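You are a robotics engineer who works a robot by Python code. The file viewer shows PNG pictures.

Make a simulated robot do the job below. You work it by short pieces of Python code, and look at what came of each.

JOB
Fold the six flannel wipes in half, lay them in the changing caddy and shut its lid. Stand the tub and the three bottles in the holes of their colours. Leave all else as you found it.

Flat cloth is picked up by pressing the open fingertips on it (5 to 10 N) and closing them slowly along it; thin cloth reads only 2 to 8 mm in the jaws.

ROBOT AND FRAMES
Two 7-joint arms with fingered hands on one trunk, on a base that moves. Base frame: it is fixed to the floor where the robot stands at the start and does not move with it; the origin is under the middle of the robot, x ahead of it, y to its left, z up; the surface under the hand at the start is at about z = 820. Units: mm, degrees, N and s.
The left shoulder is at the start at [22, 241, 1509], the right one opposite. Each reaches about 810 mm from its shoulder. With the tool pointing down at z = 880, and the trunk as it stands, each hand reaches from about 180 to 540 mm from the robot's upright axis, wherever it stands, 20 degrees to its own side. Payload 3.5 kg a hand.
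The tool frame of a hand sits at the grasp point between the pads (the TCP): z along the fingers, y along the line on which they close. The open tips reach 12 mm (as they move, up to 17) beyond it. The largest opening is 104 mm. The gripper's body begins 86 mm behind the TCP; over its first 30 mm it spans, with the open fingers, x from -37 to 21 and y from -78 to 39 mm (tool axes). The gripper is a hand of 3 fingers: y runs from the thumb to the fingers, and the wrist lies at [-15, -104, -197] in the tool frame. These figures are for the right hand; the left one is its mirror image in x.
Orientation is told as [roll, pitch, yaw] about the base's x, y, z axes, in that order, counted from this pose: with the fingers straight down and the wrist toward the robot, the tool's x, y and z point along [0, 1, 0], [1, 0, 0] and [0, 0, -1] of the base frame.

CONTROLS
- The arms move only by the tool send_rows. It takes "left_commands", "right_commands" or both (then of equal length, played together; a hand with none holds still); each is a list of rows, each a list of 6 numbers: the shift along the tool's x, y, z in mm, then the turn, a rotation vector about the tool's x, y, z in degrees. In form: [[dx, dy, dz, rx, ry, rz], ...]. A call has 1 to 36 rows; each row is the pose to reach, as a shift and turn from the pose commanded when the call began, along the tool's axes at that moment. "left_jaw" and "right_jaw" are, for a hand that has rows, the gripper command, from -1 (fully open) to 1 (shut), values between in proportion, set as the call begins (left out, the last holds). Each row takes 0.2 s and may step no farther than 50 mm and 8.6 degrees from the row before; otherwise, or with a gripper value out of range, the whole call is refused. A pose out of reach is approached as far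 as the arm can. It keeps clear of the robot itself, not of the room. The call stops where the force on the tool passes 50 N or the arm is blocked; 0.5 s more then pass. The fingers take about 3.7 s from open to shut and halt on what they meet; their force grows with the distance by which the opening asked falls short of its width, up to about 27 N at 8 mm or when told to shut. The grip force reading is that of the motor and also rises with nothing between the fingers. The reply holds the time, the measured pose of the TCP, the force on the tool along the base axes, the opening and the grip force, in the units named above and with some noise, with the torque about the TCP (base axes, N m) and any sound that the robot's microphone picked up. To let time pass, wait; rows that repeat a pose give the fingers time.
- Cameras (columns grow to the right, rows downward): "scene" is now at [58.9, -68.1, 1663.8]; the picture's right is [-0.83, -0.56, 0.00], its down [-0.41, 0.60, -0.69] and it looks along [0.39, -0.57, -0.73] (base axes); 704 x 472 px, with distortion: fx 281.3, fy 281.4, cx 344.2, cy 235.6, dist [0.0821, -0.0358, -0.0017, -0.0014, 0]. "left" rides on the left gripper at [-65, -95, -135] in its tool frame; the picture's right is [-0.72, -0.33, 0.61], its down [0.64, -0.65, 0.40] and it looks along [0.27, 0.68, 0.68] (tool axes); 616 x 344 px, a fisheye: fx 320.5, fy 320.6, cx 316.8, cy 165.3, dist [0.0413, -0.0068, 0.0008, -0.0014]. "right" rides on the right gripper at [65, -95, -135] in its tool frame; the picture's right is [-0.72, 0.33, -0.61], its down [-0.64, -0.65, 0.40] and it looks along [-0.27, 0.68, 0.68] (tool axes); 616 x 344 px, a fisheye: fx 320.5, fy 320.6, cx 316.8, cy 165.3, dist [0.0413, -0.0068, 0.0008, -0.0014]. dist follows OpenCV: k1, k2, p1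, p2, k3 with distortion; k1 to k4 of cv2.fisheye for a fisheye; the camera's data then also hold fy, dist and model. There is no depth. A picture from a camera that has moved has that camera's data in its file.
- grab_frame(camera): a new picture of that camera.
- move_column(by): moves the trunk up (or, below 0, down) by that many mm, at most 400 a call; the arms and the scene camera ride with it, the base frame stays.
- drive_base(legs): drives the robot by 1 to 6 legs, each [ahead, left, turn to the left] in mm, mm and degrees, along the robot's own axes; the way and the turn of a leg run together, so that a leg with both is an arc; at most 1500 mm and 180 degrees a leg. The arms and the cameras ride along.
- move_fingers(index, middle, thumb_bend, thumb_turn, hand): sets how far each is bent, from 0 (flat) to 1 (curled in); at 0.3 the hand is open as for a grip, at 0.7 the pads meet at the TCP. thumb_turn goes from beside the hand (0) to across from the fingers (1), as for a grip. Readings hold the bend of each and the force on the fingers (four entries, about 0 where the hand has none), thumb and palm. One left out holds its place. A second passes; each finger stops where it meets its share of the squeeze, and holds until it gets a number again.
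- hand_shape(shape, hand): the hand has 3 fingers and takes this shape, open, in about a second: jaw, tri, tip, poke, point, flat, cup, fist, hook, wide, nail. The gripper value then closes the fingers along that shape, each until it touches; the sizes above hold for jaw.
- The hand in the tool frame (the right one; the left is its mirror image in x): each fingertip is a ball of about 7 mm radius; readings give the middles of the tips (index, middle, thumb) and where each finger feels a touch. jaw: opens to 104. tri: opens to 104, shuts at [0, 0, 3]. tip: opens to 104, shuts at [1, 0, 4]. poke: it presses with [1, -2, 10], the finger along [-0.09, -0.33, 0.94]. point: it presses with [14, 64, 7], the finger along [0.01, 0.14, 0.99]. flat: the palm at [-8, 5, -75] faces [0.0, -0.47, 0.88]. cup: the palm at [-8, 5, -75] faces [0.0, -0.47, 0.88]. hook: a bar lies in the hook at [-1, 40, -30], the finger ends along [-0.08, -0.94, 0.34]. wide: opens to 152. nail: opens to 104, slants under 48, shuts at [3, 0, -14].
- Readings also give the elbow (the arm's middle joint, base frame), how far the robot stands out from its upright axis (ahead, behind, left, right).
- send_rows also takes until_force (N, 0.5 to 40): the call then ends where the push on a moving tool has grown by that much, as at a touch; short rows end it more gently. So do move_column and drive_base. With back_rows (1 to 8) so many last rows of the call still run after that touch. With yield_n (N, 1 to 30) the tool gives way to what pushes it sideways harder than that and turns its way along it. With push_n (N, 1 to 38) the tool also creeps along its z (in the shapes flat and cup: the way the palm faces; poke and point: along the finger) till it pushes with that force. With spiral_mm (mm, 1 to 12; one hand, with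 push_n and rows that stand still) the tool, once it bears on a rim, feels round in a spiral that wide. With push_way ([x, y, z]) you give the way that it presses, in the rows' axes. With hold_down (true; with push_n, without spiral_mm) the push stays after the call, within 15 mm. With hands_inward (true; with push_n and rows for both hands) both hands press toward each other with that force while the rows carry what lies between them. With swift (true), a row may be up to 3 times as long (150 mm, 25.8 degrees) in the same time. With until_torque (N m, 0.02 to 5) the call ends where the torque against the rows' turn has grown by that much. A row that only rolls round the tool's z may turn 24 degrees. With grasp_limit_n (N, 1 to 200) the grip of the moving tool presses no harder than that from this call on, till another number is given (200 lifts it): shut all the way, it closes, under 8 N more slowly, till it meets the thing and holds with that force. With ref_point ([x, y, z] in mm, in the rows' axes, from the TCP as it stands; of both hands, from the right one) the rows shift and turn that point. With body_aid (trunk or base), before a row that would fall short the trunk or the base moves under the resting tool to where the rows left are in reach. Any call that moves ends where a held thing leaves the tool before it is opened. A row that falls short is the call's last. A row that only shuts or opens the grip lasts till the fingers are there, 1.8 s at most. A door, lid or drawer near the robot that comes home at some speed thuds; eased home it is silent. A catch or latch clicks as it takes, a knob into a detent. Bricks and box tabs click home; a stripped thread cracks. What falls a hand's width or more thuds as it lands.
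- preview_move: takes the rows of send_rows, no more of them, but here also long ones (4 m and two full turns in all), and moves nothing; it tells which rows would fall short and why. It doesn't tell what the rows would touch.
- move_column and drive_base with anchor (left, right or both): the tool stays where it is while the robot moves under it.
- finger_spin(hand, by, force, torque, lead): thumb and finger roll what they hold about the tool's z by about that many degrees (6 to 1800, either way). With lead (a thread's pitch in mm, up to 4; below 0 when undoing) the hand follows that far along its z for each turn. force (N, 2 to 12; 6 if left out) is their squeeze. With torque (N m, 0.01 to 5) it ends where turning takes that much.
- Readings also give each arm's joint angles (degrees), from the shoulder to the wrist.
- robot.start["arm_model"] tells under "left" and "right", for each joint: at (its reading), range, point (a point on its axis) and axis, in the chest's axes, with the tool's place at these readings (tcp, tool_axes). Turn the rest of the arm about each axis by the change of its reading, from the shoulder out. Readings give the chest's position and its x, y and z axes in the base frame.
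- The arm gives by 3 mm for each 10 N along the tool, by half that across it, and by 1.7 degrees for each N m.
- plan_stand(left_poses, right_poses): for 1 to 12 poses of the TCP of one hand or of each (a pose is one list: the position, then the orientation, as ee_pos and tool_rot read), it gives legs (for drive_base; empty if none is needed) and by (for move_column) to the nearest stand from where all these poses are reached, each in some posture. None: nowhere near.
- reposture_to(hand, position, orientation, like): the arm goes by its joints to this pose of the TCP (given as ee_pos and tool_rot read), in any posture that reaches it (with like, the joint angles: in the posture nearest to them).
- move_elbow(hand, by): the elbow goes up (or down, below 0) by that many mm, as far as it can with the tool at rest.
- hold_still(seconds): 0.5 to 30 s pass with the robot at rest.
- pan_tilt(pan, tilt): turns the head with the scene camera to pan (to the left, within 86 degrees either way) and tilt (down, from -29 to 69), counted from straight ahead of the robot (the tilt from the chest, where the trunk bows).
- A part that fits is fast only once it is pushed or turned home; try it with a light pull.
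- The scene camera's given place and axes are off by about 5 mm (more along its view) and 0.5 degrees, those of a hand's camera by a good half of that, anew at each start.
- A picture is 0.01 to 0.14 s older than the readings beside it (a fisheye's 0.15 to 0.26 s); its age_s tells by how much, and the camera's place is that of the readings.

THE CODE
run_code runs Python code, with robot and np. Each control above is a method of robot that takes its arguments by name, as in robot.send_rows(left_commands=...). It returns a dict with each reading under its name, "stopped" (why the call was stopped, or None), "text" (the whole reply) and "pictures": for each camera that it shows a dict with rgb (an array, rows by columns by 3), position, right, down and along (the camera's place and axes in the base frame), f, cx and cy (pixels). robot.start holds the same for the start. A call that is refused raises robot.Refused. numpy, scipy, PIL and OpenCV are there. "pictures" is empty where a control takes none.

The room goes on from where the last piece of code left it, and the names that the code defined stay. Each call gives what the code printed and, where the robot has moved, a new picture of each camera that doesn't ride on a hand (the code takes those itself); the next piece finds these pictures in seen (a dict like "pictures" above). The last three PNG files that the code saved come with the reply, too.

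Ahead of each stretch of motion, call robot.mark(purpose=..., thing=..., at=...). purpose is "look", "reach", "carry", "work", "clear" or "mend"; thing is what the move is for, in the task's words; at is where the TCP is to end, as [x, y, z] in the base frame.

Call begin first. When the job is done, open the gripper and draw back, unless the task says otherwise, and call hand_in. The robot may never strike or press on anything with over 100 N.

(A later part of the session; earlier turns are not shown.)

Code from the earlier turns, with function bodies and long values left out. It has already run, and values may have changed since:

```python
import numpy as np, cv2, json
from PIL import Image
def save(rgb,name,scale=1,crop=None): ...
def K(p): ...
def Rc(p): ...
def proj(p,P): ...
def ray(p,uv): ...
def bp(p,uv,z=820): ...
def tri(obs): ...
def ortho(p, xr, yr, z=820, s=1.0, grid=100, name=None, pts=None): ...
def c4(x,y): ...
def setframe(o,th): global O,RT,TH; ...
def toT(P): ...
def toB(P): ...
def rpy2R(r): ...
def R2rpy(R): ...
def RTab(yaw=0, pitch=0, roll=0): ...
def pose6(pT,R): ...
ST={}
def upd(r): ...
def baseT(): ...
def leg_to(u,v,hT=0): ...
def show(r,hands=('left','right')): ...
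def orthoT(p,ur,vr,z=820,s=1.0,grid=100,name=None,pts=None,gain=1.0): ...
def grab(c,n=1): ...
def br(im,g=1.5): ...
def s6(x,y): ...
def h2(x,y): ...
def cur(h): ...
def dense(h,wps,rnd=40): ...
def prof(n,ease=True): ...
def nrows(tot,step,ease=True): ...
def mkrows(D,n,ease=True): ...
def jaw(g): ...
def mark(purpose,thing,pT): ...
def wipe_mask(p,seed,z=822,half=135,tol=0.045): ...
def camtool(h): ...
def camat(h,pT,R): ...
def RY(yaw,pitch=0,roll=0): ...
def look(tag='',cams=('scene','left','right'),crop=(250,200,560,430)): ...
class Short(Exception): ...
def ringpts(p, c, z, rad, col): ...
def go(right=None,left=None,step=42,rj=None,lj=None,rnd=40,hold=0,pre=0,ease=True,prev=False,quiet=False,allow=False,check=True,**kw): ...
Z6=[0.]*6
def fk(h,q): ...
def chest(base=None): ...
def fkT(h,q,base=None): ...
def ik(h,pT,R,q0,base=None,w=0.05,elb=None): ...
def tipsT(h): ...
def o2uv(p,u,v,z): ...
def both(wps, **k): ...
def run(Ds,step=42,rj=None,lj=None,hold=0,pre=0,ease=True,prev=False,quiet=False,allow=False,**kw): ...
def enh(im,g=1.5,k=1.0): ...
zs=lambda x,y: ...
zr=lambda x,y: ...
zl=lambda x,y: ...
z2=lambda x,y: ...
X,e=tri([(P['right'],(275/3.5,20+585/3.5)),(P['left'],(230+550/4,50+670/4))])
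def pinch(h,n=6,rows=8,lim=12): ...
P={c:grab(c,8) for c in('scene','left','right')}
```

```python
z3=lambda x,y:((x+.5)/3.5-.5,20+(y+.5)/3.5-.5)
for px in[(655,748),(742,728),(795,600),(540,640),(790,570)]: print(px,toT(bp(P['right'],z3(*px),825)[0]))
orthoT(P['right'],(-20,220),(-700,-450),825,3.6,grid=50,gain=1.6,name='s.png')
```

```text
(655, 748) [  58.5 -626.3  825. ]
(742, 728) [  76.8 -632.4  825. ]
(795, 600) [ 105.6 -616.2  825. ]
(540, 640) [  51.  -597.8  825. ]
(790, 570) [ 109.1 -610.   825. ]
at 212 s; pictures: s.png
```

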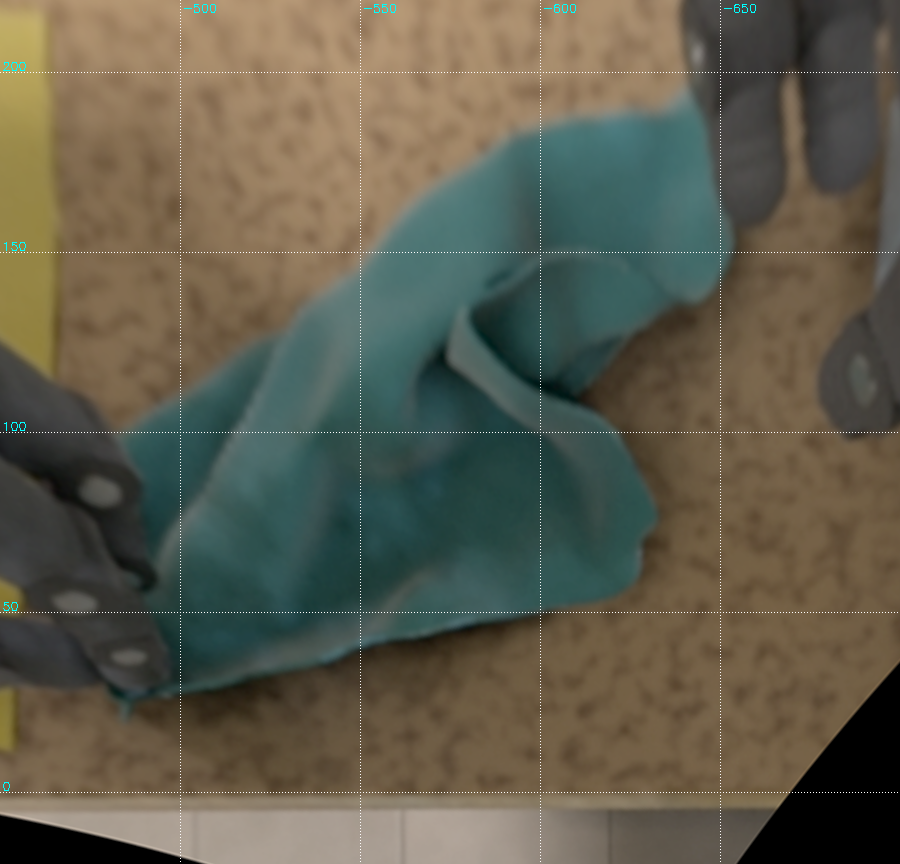

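```python
r=go(right=[([80,-605,866],RY(33,0)),([80,-605,836],RY(33,0))],rj=jaw(31),step=30,rnd=15)
pinch('right',6,9,12)
r=both([([50,-505,885],RY(-62,0),[72,-622,885],RY(30,0)),([130,-512,985],RY(-58,-5),[140,-632,985],RY(25,-5)),([215,-515,1060],RY(-55,-8),[215,-636,1060],RY(22,-8))],step=28,allow=True)
P=look(crop=(170,130,420,360))
```

```text
t 213.0 stopped None base [-339.2 -412.9  -24.5] chest z 1320.0 out [510.0, 240.0, 470.0, 380.0]
  right T [  79.8 -605.   835.9] rpyT [-0.1 -0.2 33.3] F [-0.2 -0.5  1. ] gap 29.7 grip 0.1 elbowT [-244.4 -791.1 1103. ]
pressed at [834.1] [4.8] tries 1
t 217.9 stopped None base [-339.2 -412.9  -24.5] chest z 1320.0 out [500.0, 240.0, 470.0, 380.0]
  right T [  80.  -605.5  832.5] rpyT [-0.1 -0.2 33.2] F [-0.9 -0.5  5.5] gap 0.0 grip 11.7 elbowT [-245.  -789.2 1102. ]
  > left_mean force: [-0.22, -0.19, 0.26]
  > right_mean force: [-1.22, -0.38, 5.34]
  tips [[6.1, 7.4, 2.8], [-12.4, -2.8, 3.1], [-0.1, -0.6, 2.4]] [0.7, 0.72, 0.7, 1.0]
t 221.0 stopped None base [-339.2 -412.9  -24.5] chest z 1320.4 out [640.0, 240.0, 500.0, 340.0]
  left T [ 216.2 -514.  1059.5] rpyT [  0.   -7.8 -55.1] F [-1.6 -0.1 -0.4] gap 0.0 grip 11.9 elbowT [  64.8 -135.8 1204. ]
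  right T [ 215.3 -636.  1057.6] rpyT [ 0.  -7.6 22. ] F [-0.1 -0.3 -0.5] gap 0.0 grip 3.5 elbowT [-162.4 -785.2 1196. ]
at 221 s; pictures: scene, s.png, left.png, right.png
```

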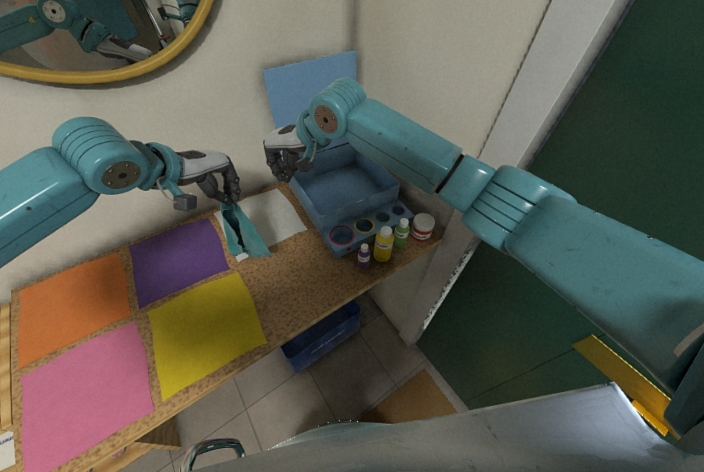

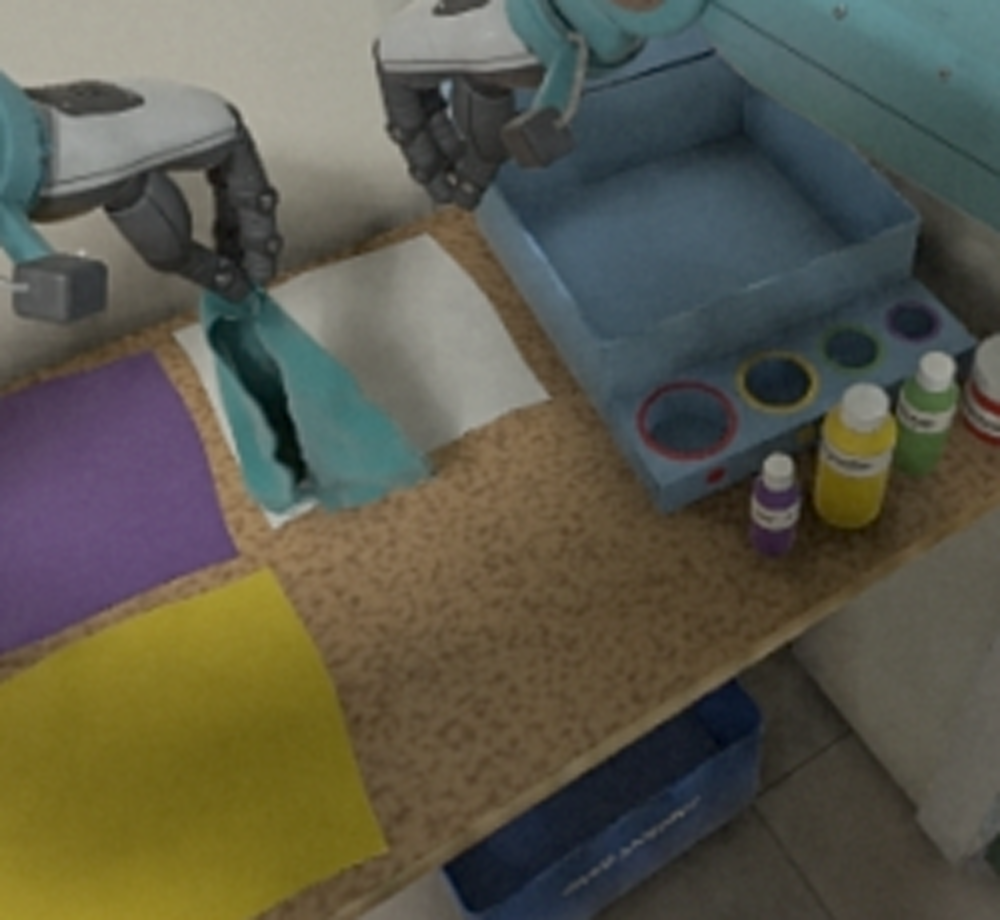

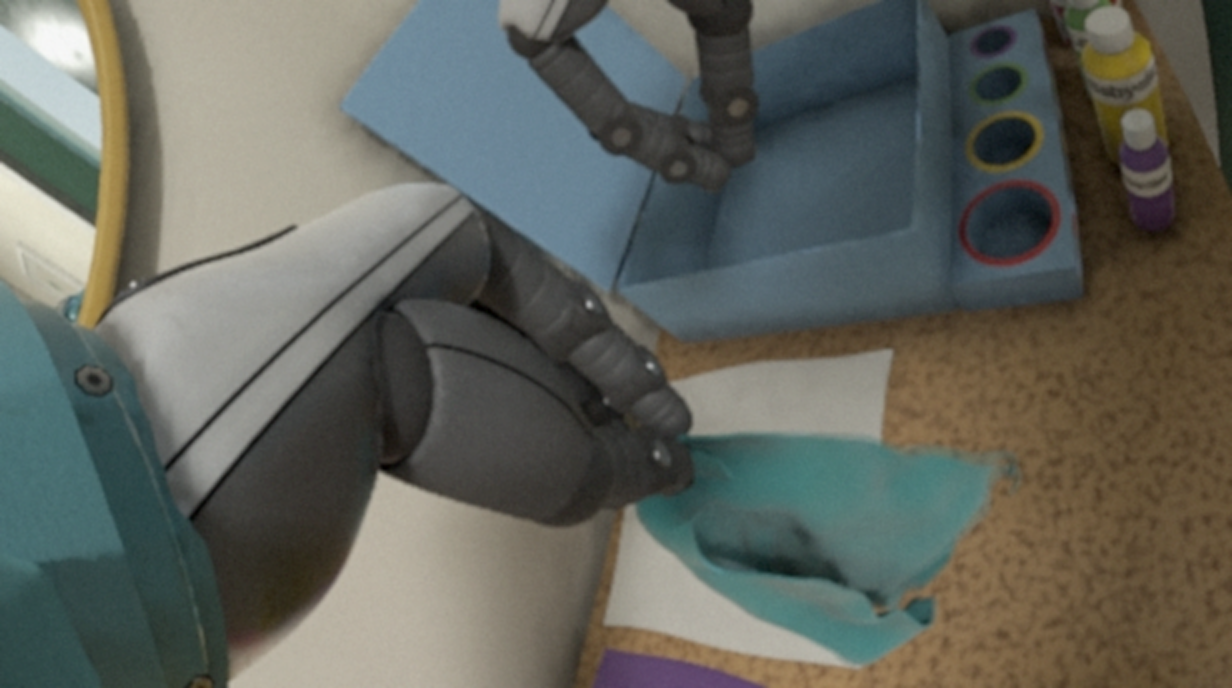

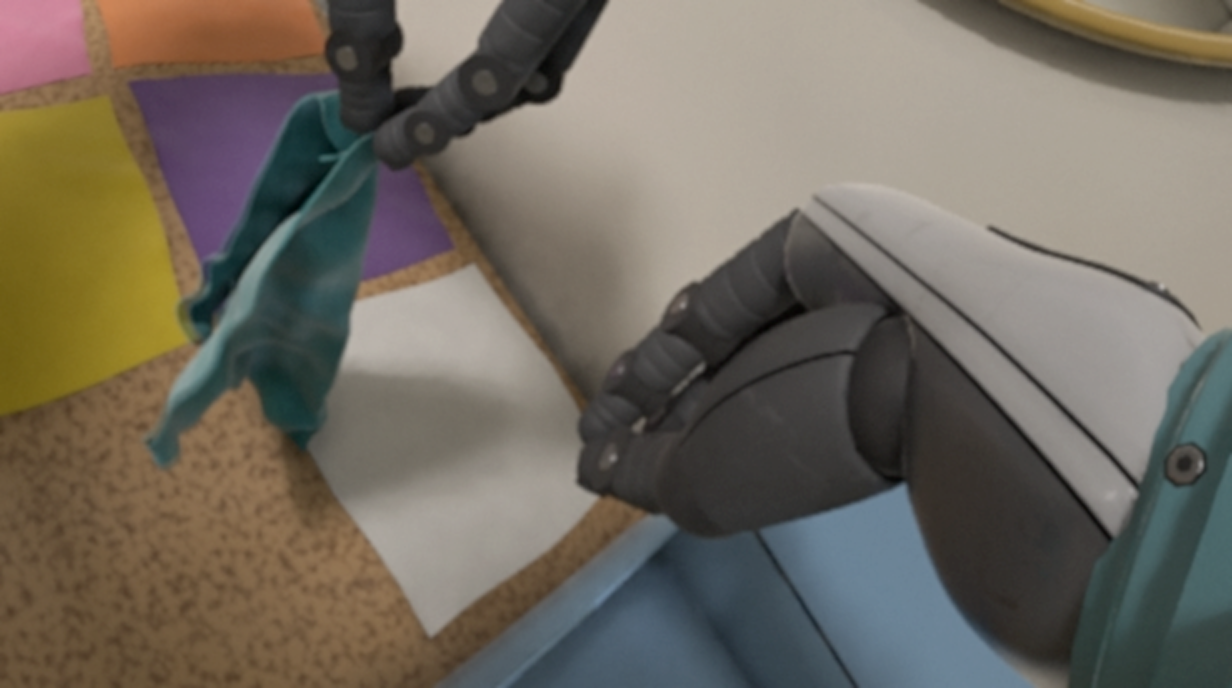

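```python
P=look(crop=(150,120,600,460))
print(baseT(), cur('left')[0], cur('right')[0], ST['left_grip_force'])
```

```text
[-339.2 -412.9  -24.5] [ 216.2 -514.  1059.5] [ 215.3 -636.  1057.6] 11.9
at 225 s; pictures: s.png, left.png, right.png
```

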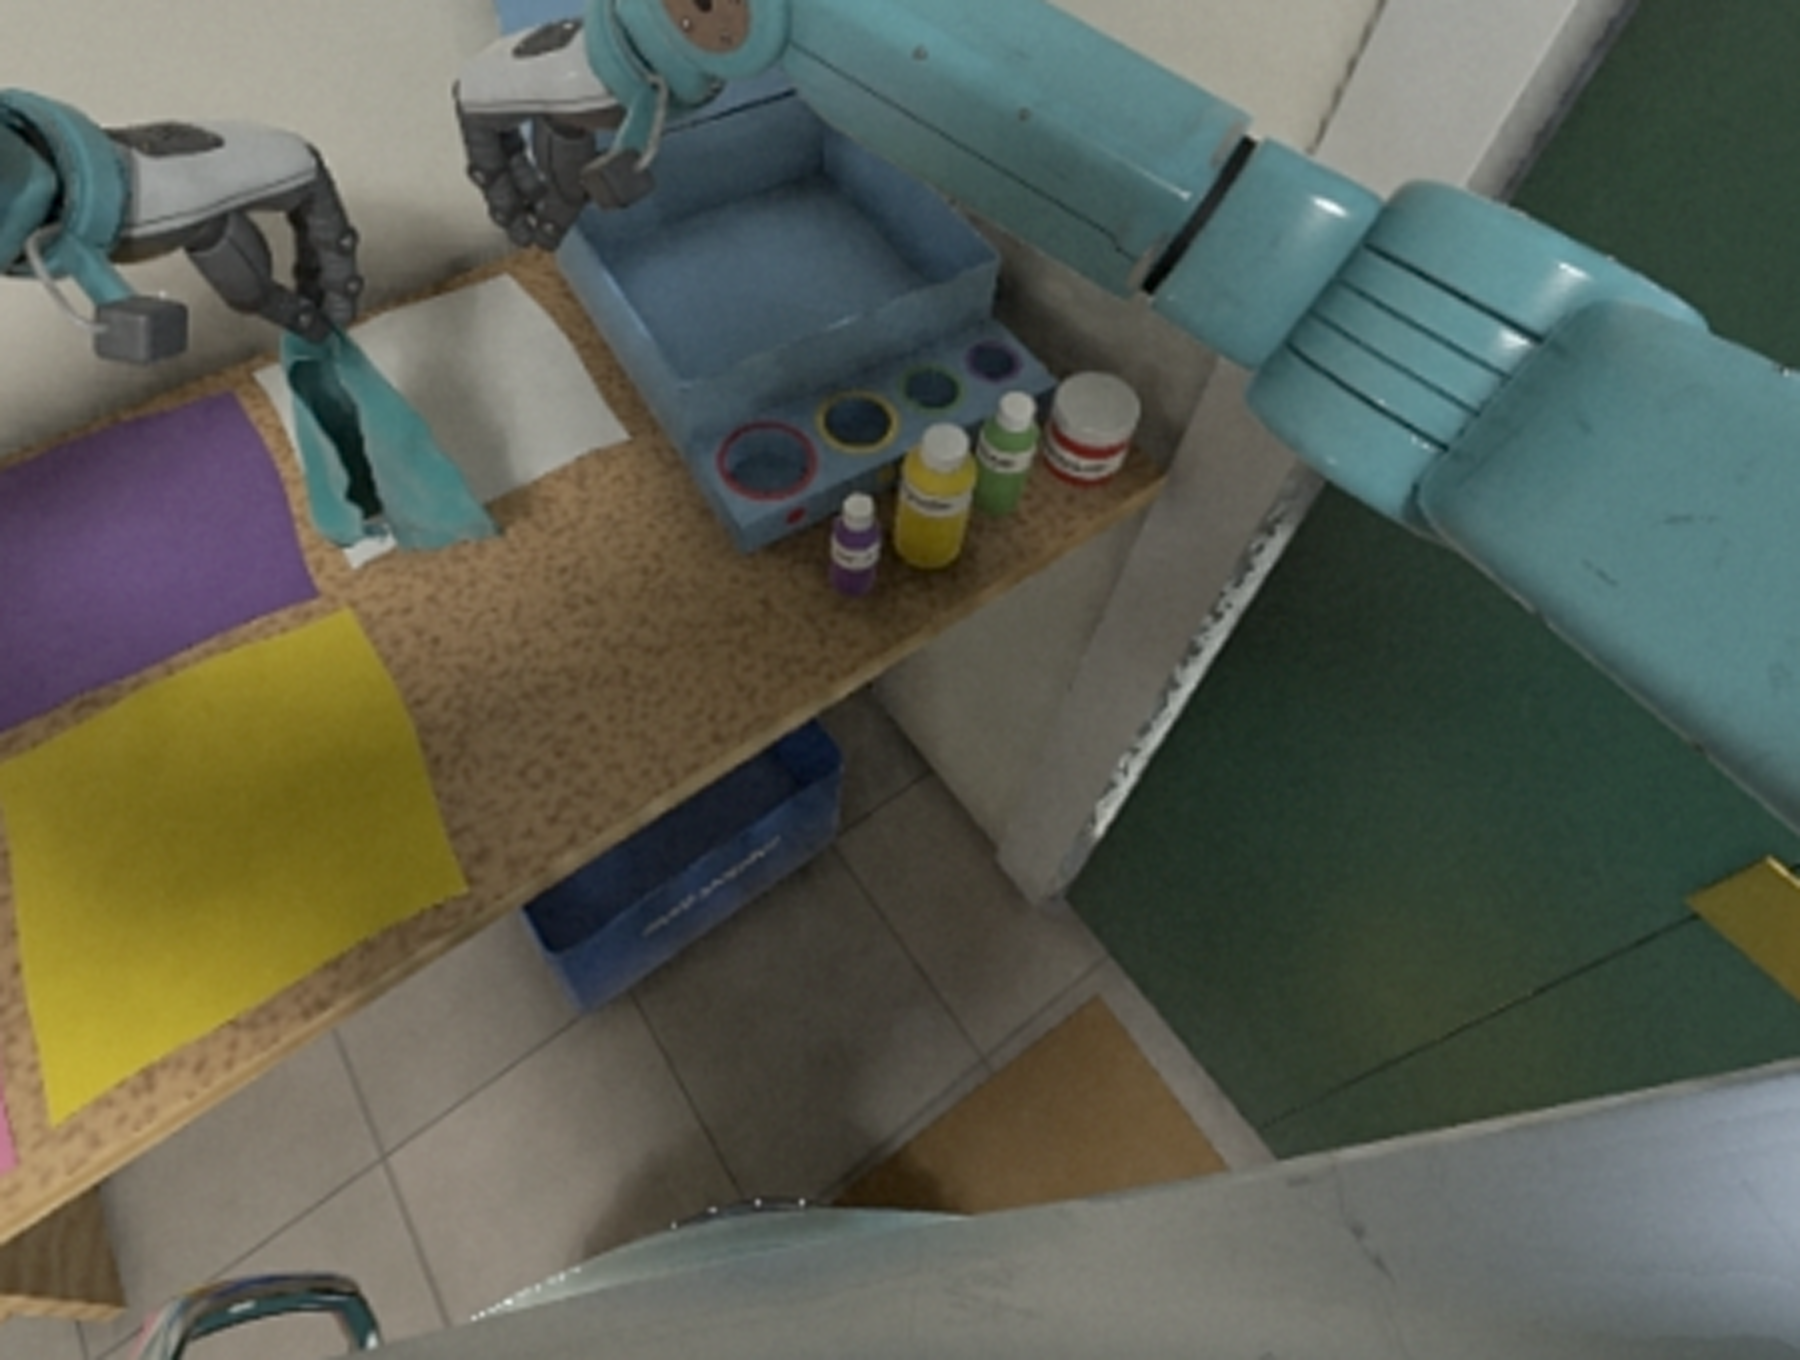

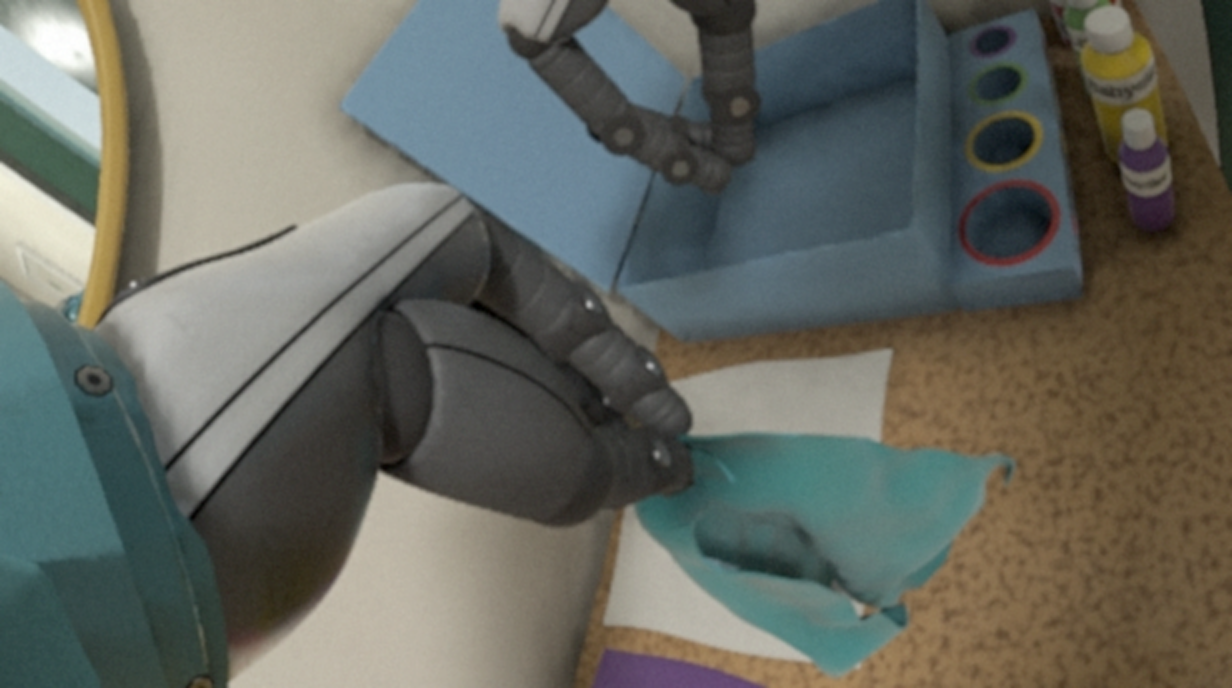

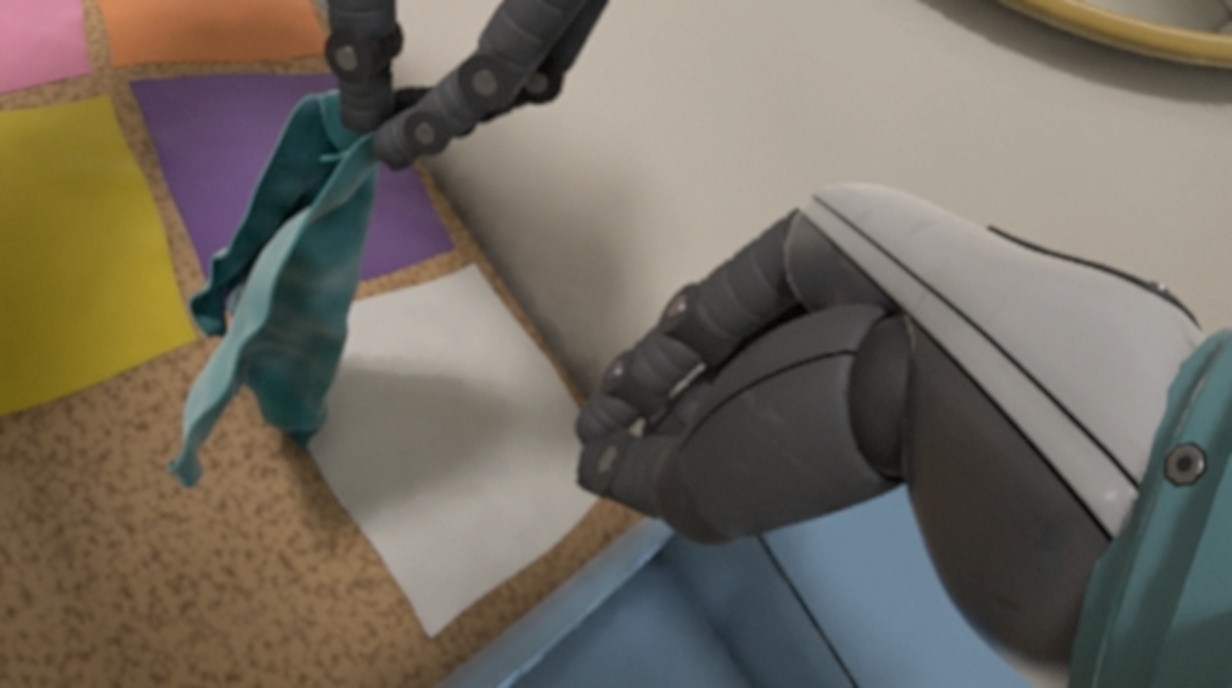

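```python
P=look(crop=(190,180,310,290))
save(br(P['scene']['rgb'],1.4),'s.png',10,(190,180,310,290))
save(br(P['left']['rgb'],1.3),'left.png',5,(300,180,540,344))
save(br(P['right']['rgb'],1.3),'right.png',5,(50,20,250,260))
X,e=tri([(P['scene'],(274.2,253.8)),(P['left'],(506,232)),(P['right'],(92,237))]);print(toT(X),e)
```

```text
[ 150.9 -551.6  923.4] [6.0, 2.8, 4.0]
at 227 s; pictures: s.png, left.png, right.png
```

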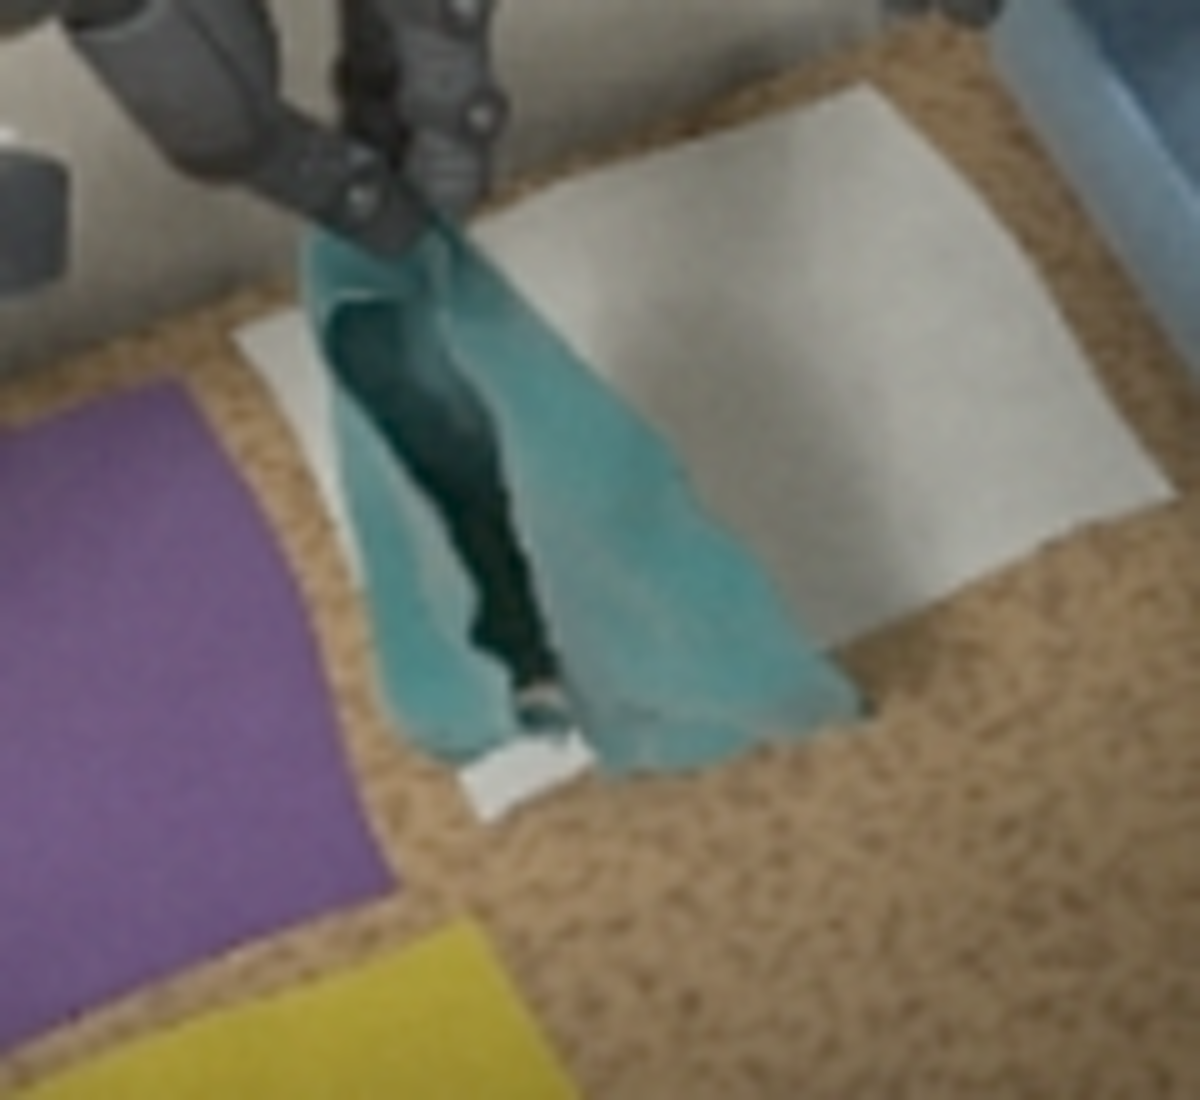

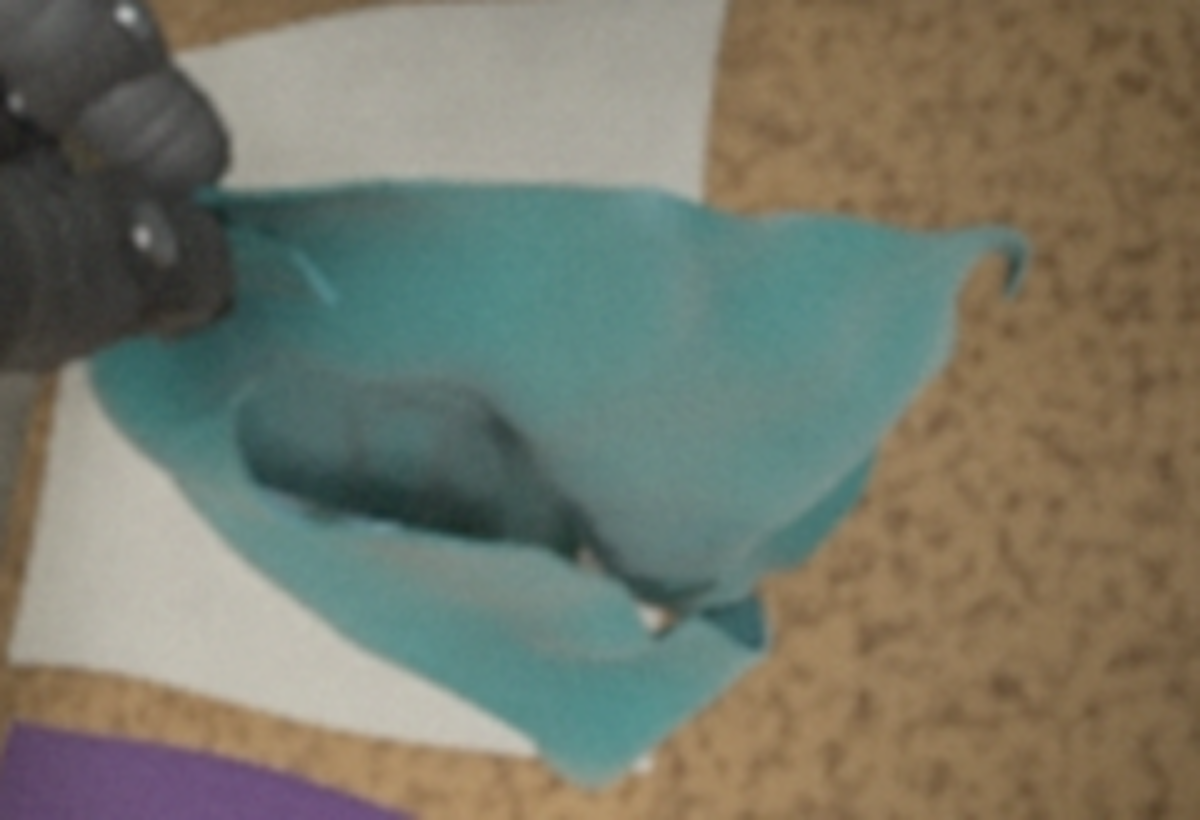

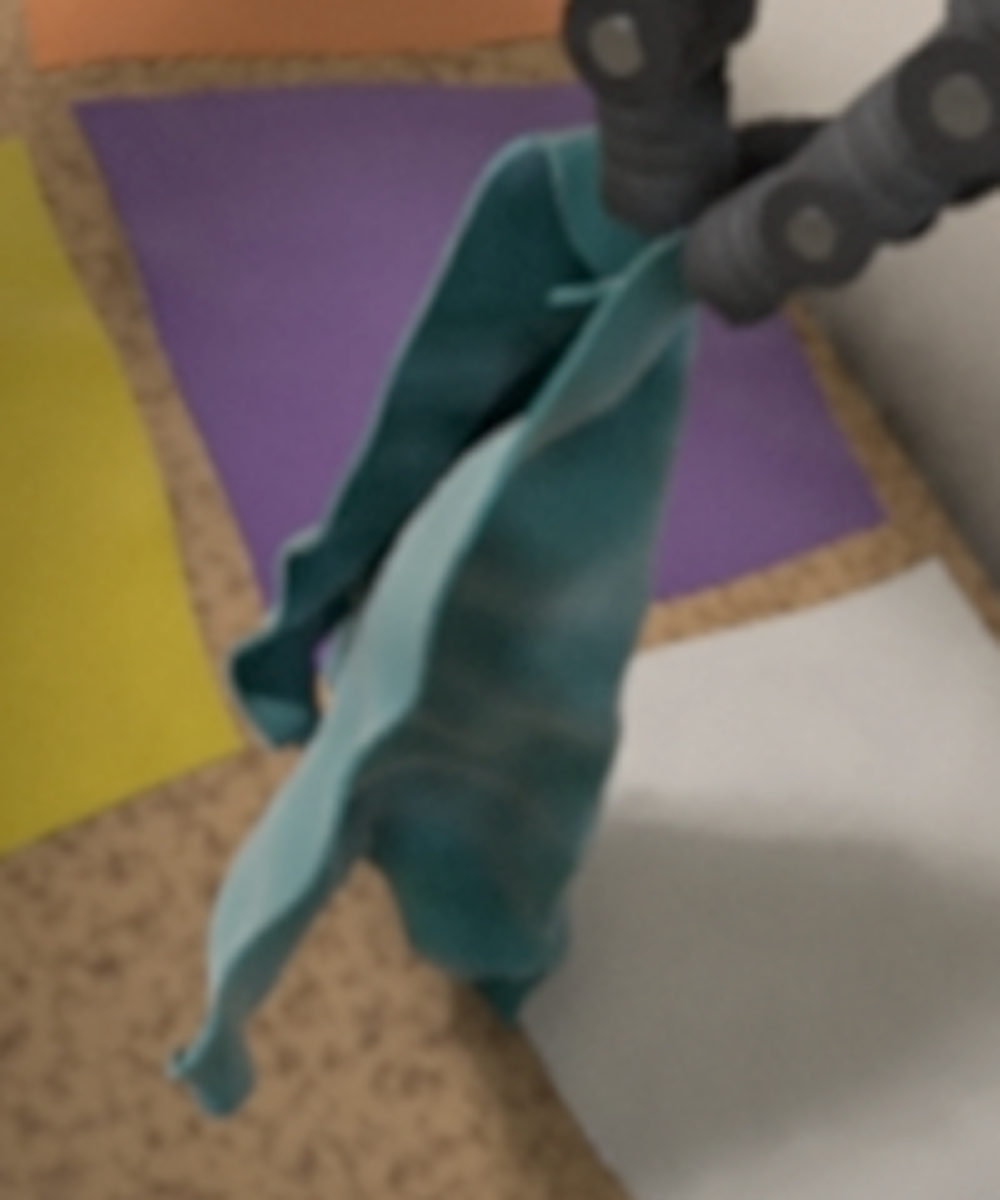

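```python
def curve(pts,off,s,n=200):
    pts=(np.array(pts,float)+0.5)/s-0.5+off; L=np.r_[0,np.cumsum(np.linalg.norm(np.diff(pts,axis=0),axis=1))]; t=np.linspace(0,L[-1],n)
    return np.stack([np.interp(t,L,pts[:,i]) for i in (0,1)],1)
def match(pa,ca,pb,cb,idx):
    for i in idx:
        best=min(((tri([(pa,ca[i]),(pb,q)]),j) for j,q in enumerate(cb)),key=lambda x:x[0][1][0]);X=best[0][0]
        print(i,toT(X),best[0][1],best[1],'scene px',((proj(P['scene'],X)[0]-[190,180])*10).round())
cl=curve([(200,195),(400,182),(650,190),(750,215),(850,218),(950,235),(1010,232),(1025,260),(1010,295)],(300,180),5)
cr=curve([(680,235),(600,320),(520,450),(440,590),(420,700),(355,770),(340,830),(240,960),(225,1010),(185,1070),(170,1070)],(50,20),5)
match(P['left'],cl,P['right'],cr,range(0,200,20))
print('edge CB')
cl=curve([(1000,250),(965,280),(950,345),(880,440),(840,520),(770,580)],(300,180),5)
for i in range(0,200,40):
    for z in (930,915,900,885,870):
        X=bp(P['left'],cl[i],z)[0]; print(i,toT(X),((proj(P['right'],X)[0]-[50,20])*5).round(),((proj(P['scene'],X)[0]-[190,180])*10).round())
X,e=tri([(P['left'],np.array([1010,295])/5+[300,180]),(P['right'],np.array([178,1058])/5+[50,20])]);print('tip',toT(X),e)
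X,e=tri([(P['left'],np.array([745,640])/5+[300,180]),(P['right'],np.array([280,735])/5+[50,20])]);print('A',toT(X),e)
print('B on table',toT(bp(P['right'],np.array([512,1020])/5+[50,20],822)[0]))
```

```text
0 [ 209.  -518.7 1056. ] [1.4, 1.4] 0 scene px [461. 238.]
20 [ 202.5 -521.1 1051.4] [0.1, 0.1] 11 scene px [492. 268.]
40 [ 196.  -524.2 1044. ] [0.0, 0.0] 29 scene px [530. 307.]
60 [ 190.8 -527.8 1033.8] [0.1, 0.1] 49 scene px [571. 350.]
80 [ 185.4 -531.3 1022.9] [0.1, 0.1] 69 scene px [613. 394.]
100 [ 180.6 -536.2 1008.4] [0.1, 0.1] 93 scene px [663. 444.]
120 [ 176.3 -540.2  989.8] [0.0, 0.0] 118 scene px [710. 505.]
140 [ 169.3 -544.8  973.3] [0.1, 0.1] 142 scene px [760. 563.]
160 [ 160.3 -547.2  959.7] [0.1, 0.1] 162 scene px [801. 622.]
180 [ 151.  -552.2  941. ] [0.0, 0.0] 186 scene px [856. 688.]
edge CB
0 [ 152.7 -553.5  930. ] [ 217. 1054.] [867. 708.]
0 [ 155.9 -559.3  915. ] [ 242. 1108.] [896. 724.]
0 [ 159.2 -565.   900. ] [ 265. 1156.] [922. 739.]
0 [ 162.4 -570.7  885. ] [ 287. 1200.] [948. 754.]
0 [ 165.6 -576.4  870. ] [ 307. 1239.] [973. 768.]
40 [ 159.9 -543.2  930. ] [226. 977.] [812. 708.]
40 [ 163.6 -548.4  915. ] [ 249. 1029.] [839. 724.]
40 [ 167.3 -553.5  900. ] [ 271. 1076.] [864. 739.]
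40 [ 170.9 -558.6  885. ] [ 292. 1119.] [888. 753.]
40 [ 174.6 -563.7  870. ] [ 311. 1158.] [911. 767.]
80 [ 166.  -531.9  930. ] [226. 899.] [755. 713.]
80 [ 170.1 -536.3  915. ] [248. 950.] [780. 729.]
80 [ 174.1 -540.8  900. ] [269. 996.] [803. 744.]
80 [ 178.2 -545.2  885. ] [ 288. 1038.] [825. 759.]
80 [ 182.2 -549.6  870. ] [ 307. 1076.] [846. 773.]
120 [ 173.3 -521.2  930. ] [236. 826.] [698. 713.]
120 [ 177.8 -525.   915. ] [257. 875.] [721. 729.]
120 [ 182.3 -528.8  900. ] [276. 920.] [742. 744.]
120 [ 186.7 -532.6  885. ] [295. 960.] [762. 759.]
120 [ 191.2 -536.3  870. ] [312. 997.] [782. 773.]
160 [ 179.3 -509.9  930. ] [238. 755.] [641. 718.]
160 [ 184.1 -513.   915. ] [258. 803.] [661. 734.]
160 [ 189.  -516.1  900. ] [276. 846.] [681. 750.]
160 [ 193.8 -519.2  885. ] [293. 886.] [699. 765.]
160 [ 198.6 -522.3  870. ] [310. 922.] [717. 779.]
tip [ 151.1 -548.8  919.9] [1.8, 1.8]
A [ 201.8 -495.5  899.1] [1.3, 1.3]
B on table [ 248.  -549.4  822. ]
at 227 s; pictures: none, as the robot has not moved
```

```python
def Rax(y,z):
    z=np.array(z,float);z/=np.linalg.norm(z);y=np.array(y,float);y-=z*(y@z);y/=np.linalg.norm(y)
    return RT@np.stack([np.cross(y,z),y,z],1)
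zt=np.array([0.53,0.43,-0.73]);Ra=Rax([0.63,-0.77,0],zt)
tg=np.array([167,-540,932.]);pre=tg-55*zt
print(Ra.T@RY(0)[:,2], ik('right',tg,Ra,np.array(ST['right_joints'] if 'right_joints' in ST else [v for k,v in ST.items() if 'right' in k and 'joint' in k][0])))
ok=go(right=[(pre+[-5,-15,10],Ra),(pre,Ra),(tg,Ra)],prev=True)
if ok:
    mark('mend','teal wipe',tg)
    go(right=[(pre+[-5,-15,10],Ra),(pre,Ra)],rj=jaw(50),step=30)
    P=look(crop=(170,150,350,300))
```

```text
[-0.7 -0.   0.7] (array([ 16.2, -14. , -33.6,  81.8, -25. , -49.6,  82.6]), 0.1, array([-285.9, -605.3, 1043.5]))
15 rows: every row is in reach
t 230.5 stopped None base [-339.2 -412.9  -24.5] chest z 1319.8 out [600.0, 240.0, 500.0, 310.0]
  right T [ 138.3 -562.2  971.6] rpyT [ 43.1  -0.2 -50.7] F [-0.4 -1.1 -1.5] gap 49.8 grip 0.0 elbowT [-287.7 -690.5 1042.1]
at 231 s; pictures: scene, s.png, left.png, right.png
```

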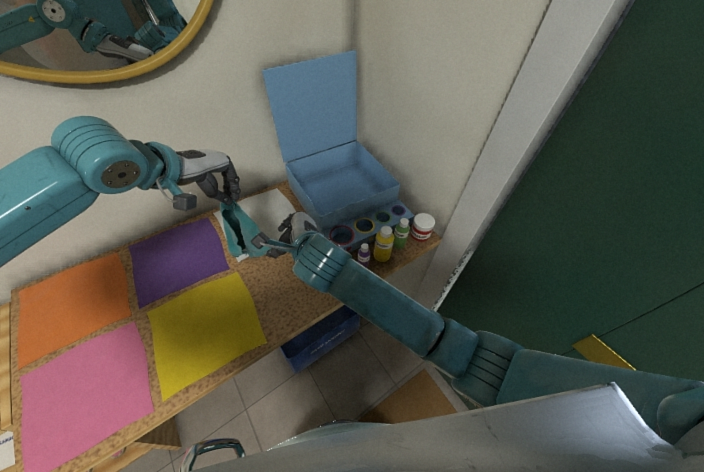

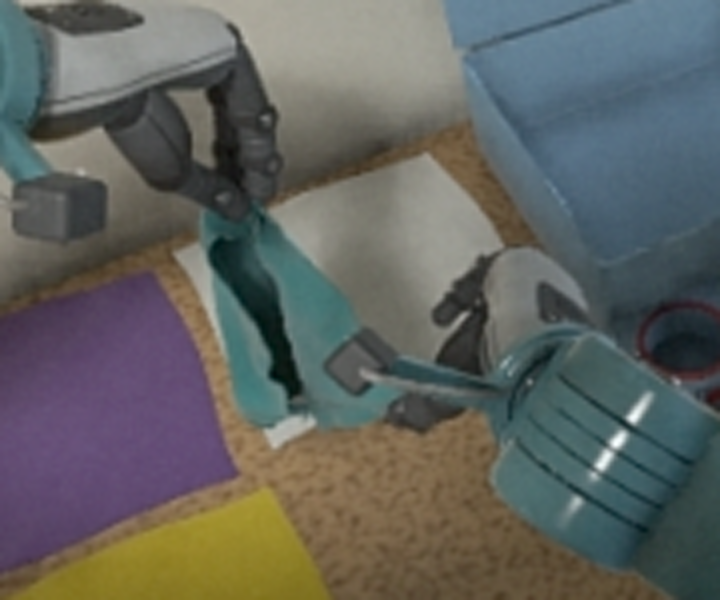

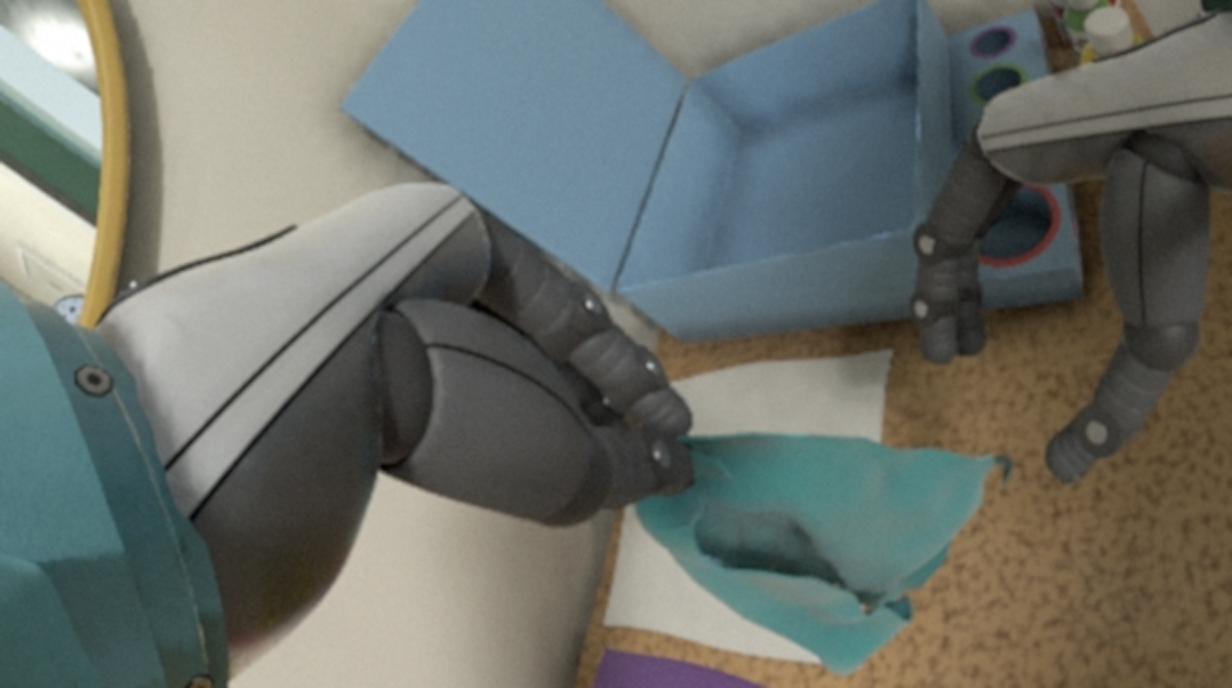

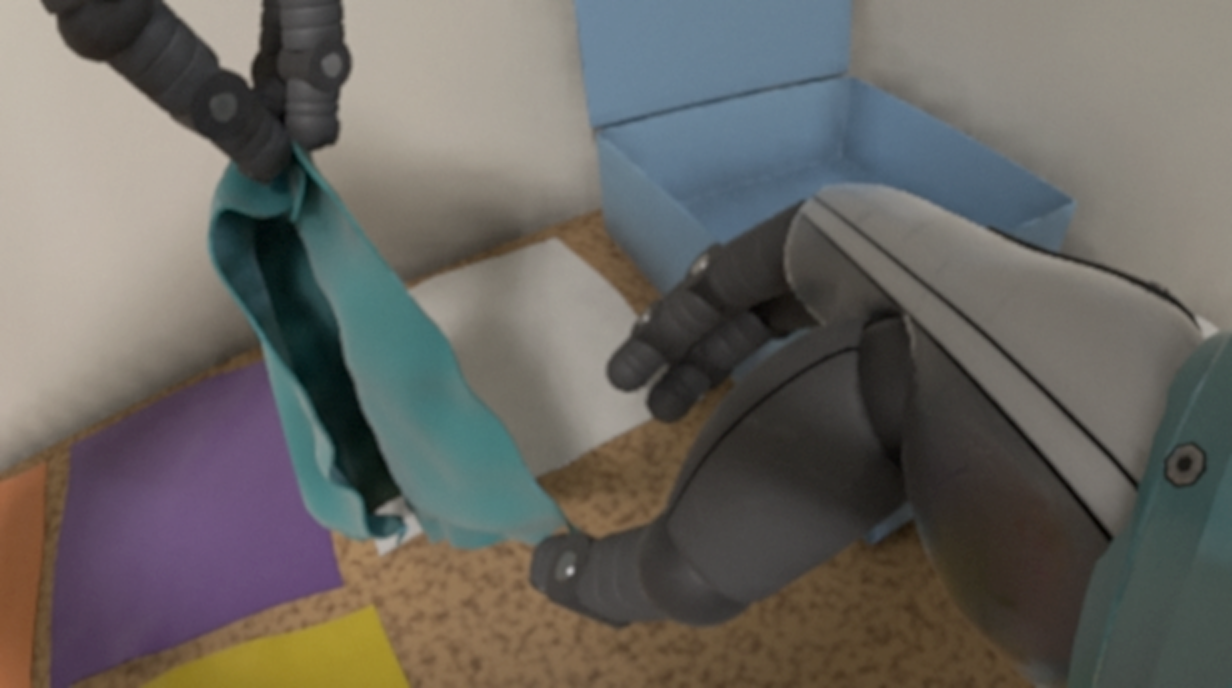

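```python
def overlay(p,ptsT,name,s=3,crop=None,cols=None):
    im=cv2.resize(br(p['rgb'],1.25),None,fx=s,fy=s,interpolation=cv2.INTER_CUBIC).copy()
    for i,q in enumerate(ptsT):
        uv=(proj(p,toB(q))[0]+0.5)*s; cv2.circle(im,tuple(int(x) for x in uv),4,(cols[i] if cols else (255,0,0)),-1)
    if crop: im=im[crop[1]*s:crop[3]*s,crop[0]*s:crop[2]*s]
    Image.fromarray(im).save(name)
tp=tipsT('right');d=tg-cur('right')[0]
pts=[tg,*tp,*(tp+d)];cols=[(255,0,0)]+[(255,255,0)]*3+[(0,0,255)]*3
overlay(P['left'],pts,'left.png',4,(320,100,616,344),cols);overlay(P['right'],pts,'right.png',4,(90,60,400,344),cols)
print(tp+d)
```

```text
[[ 192.3 -560.8  933.5]
 [ 183.1 -567.6  921.5]
 [ 148.  -513.6  929.8]]
at 231 s; pictures: left.png, right.png
```

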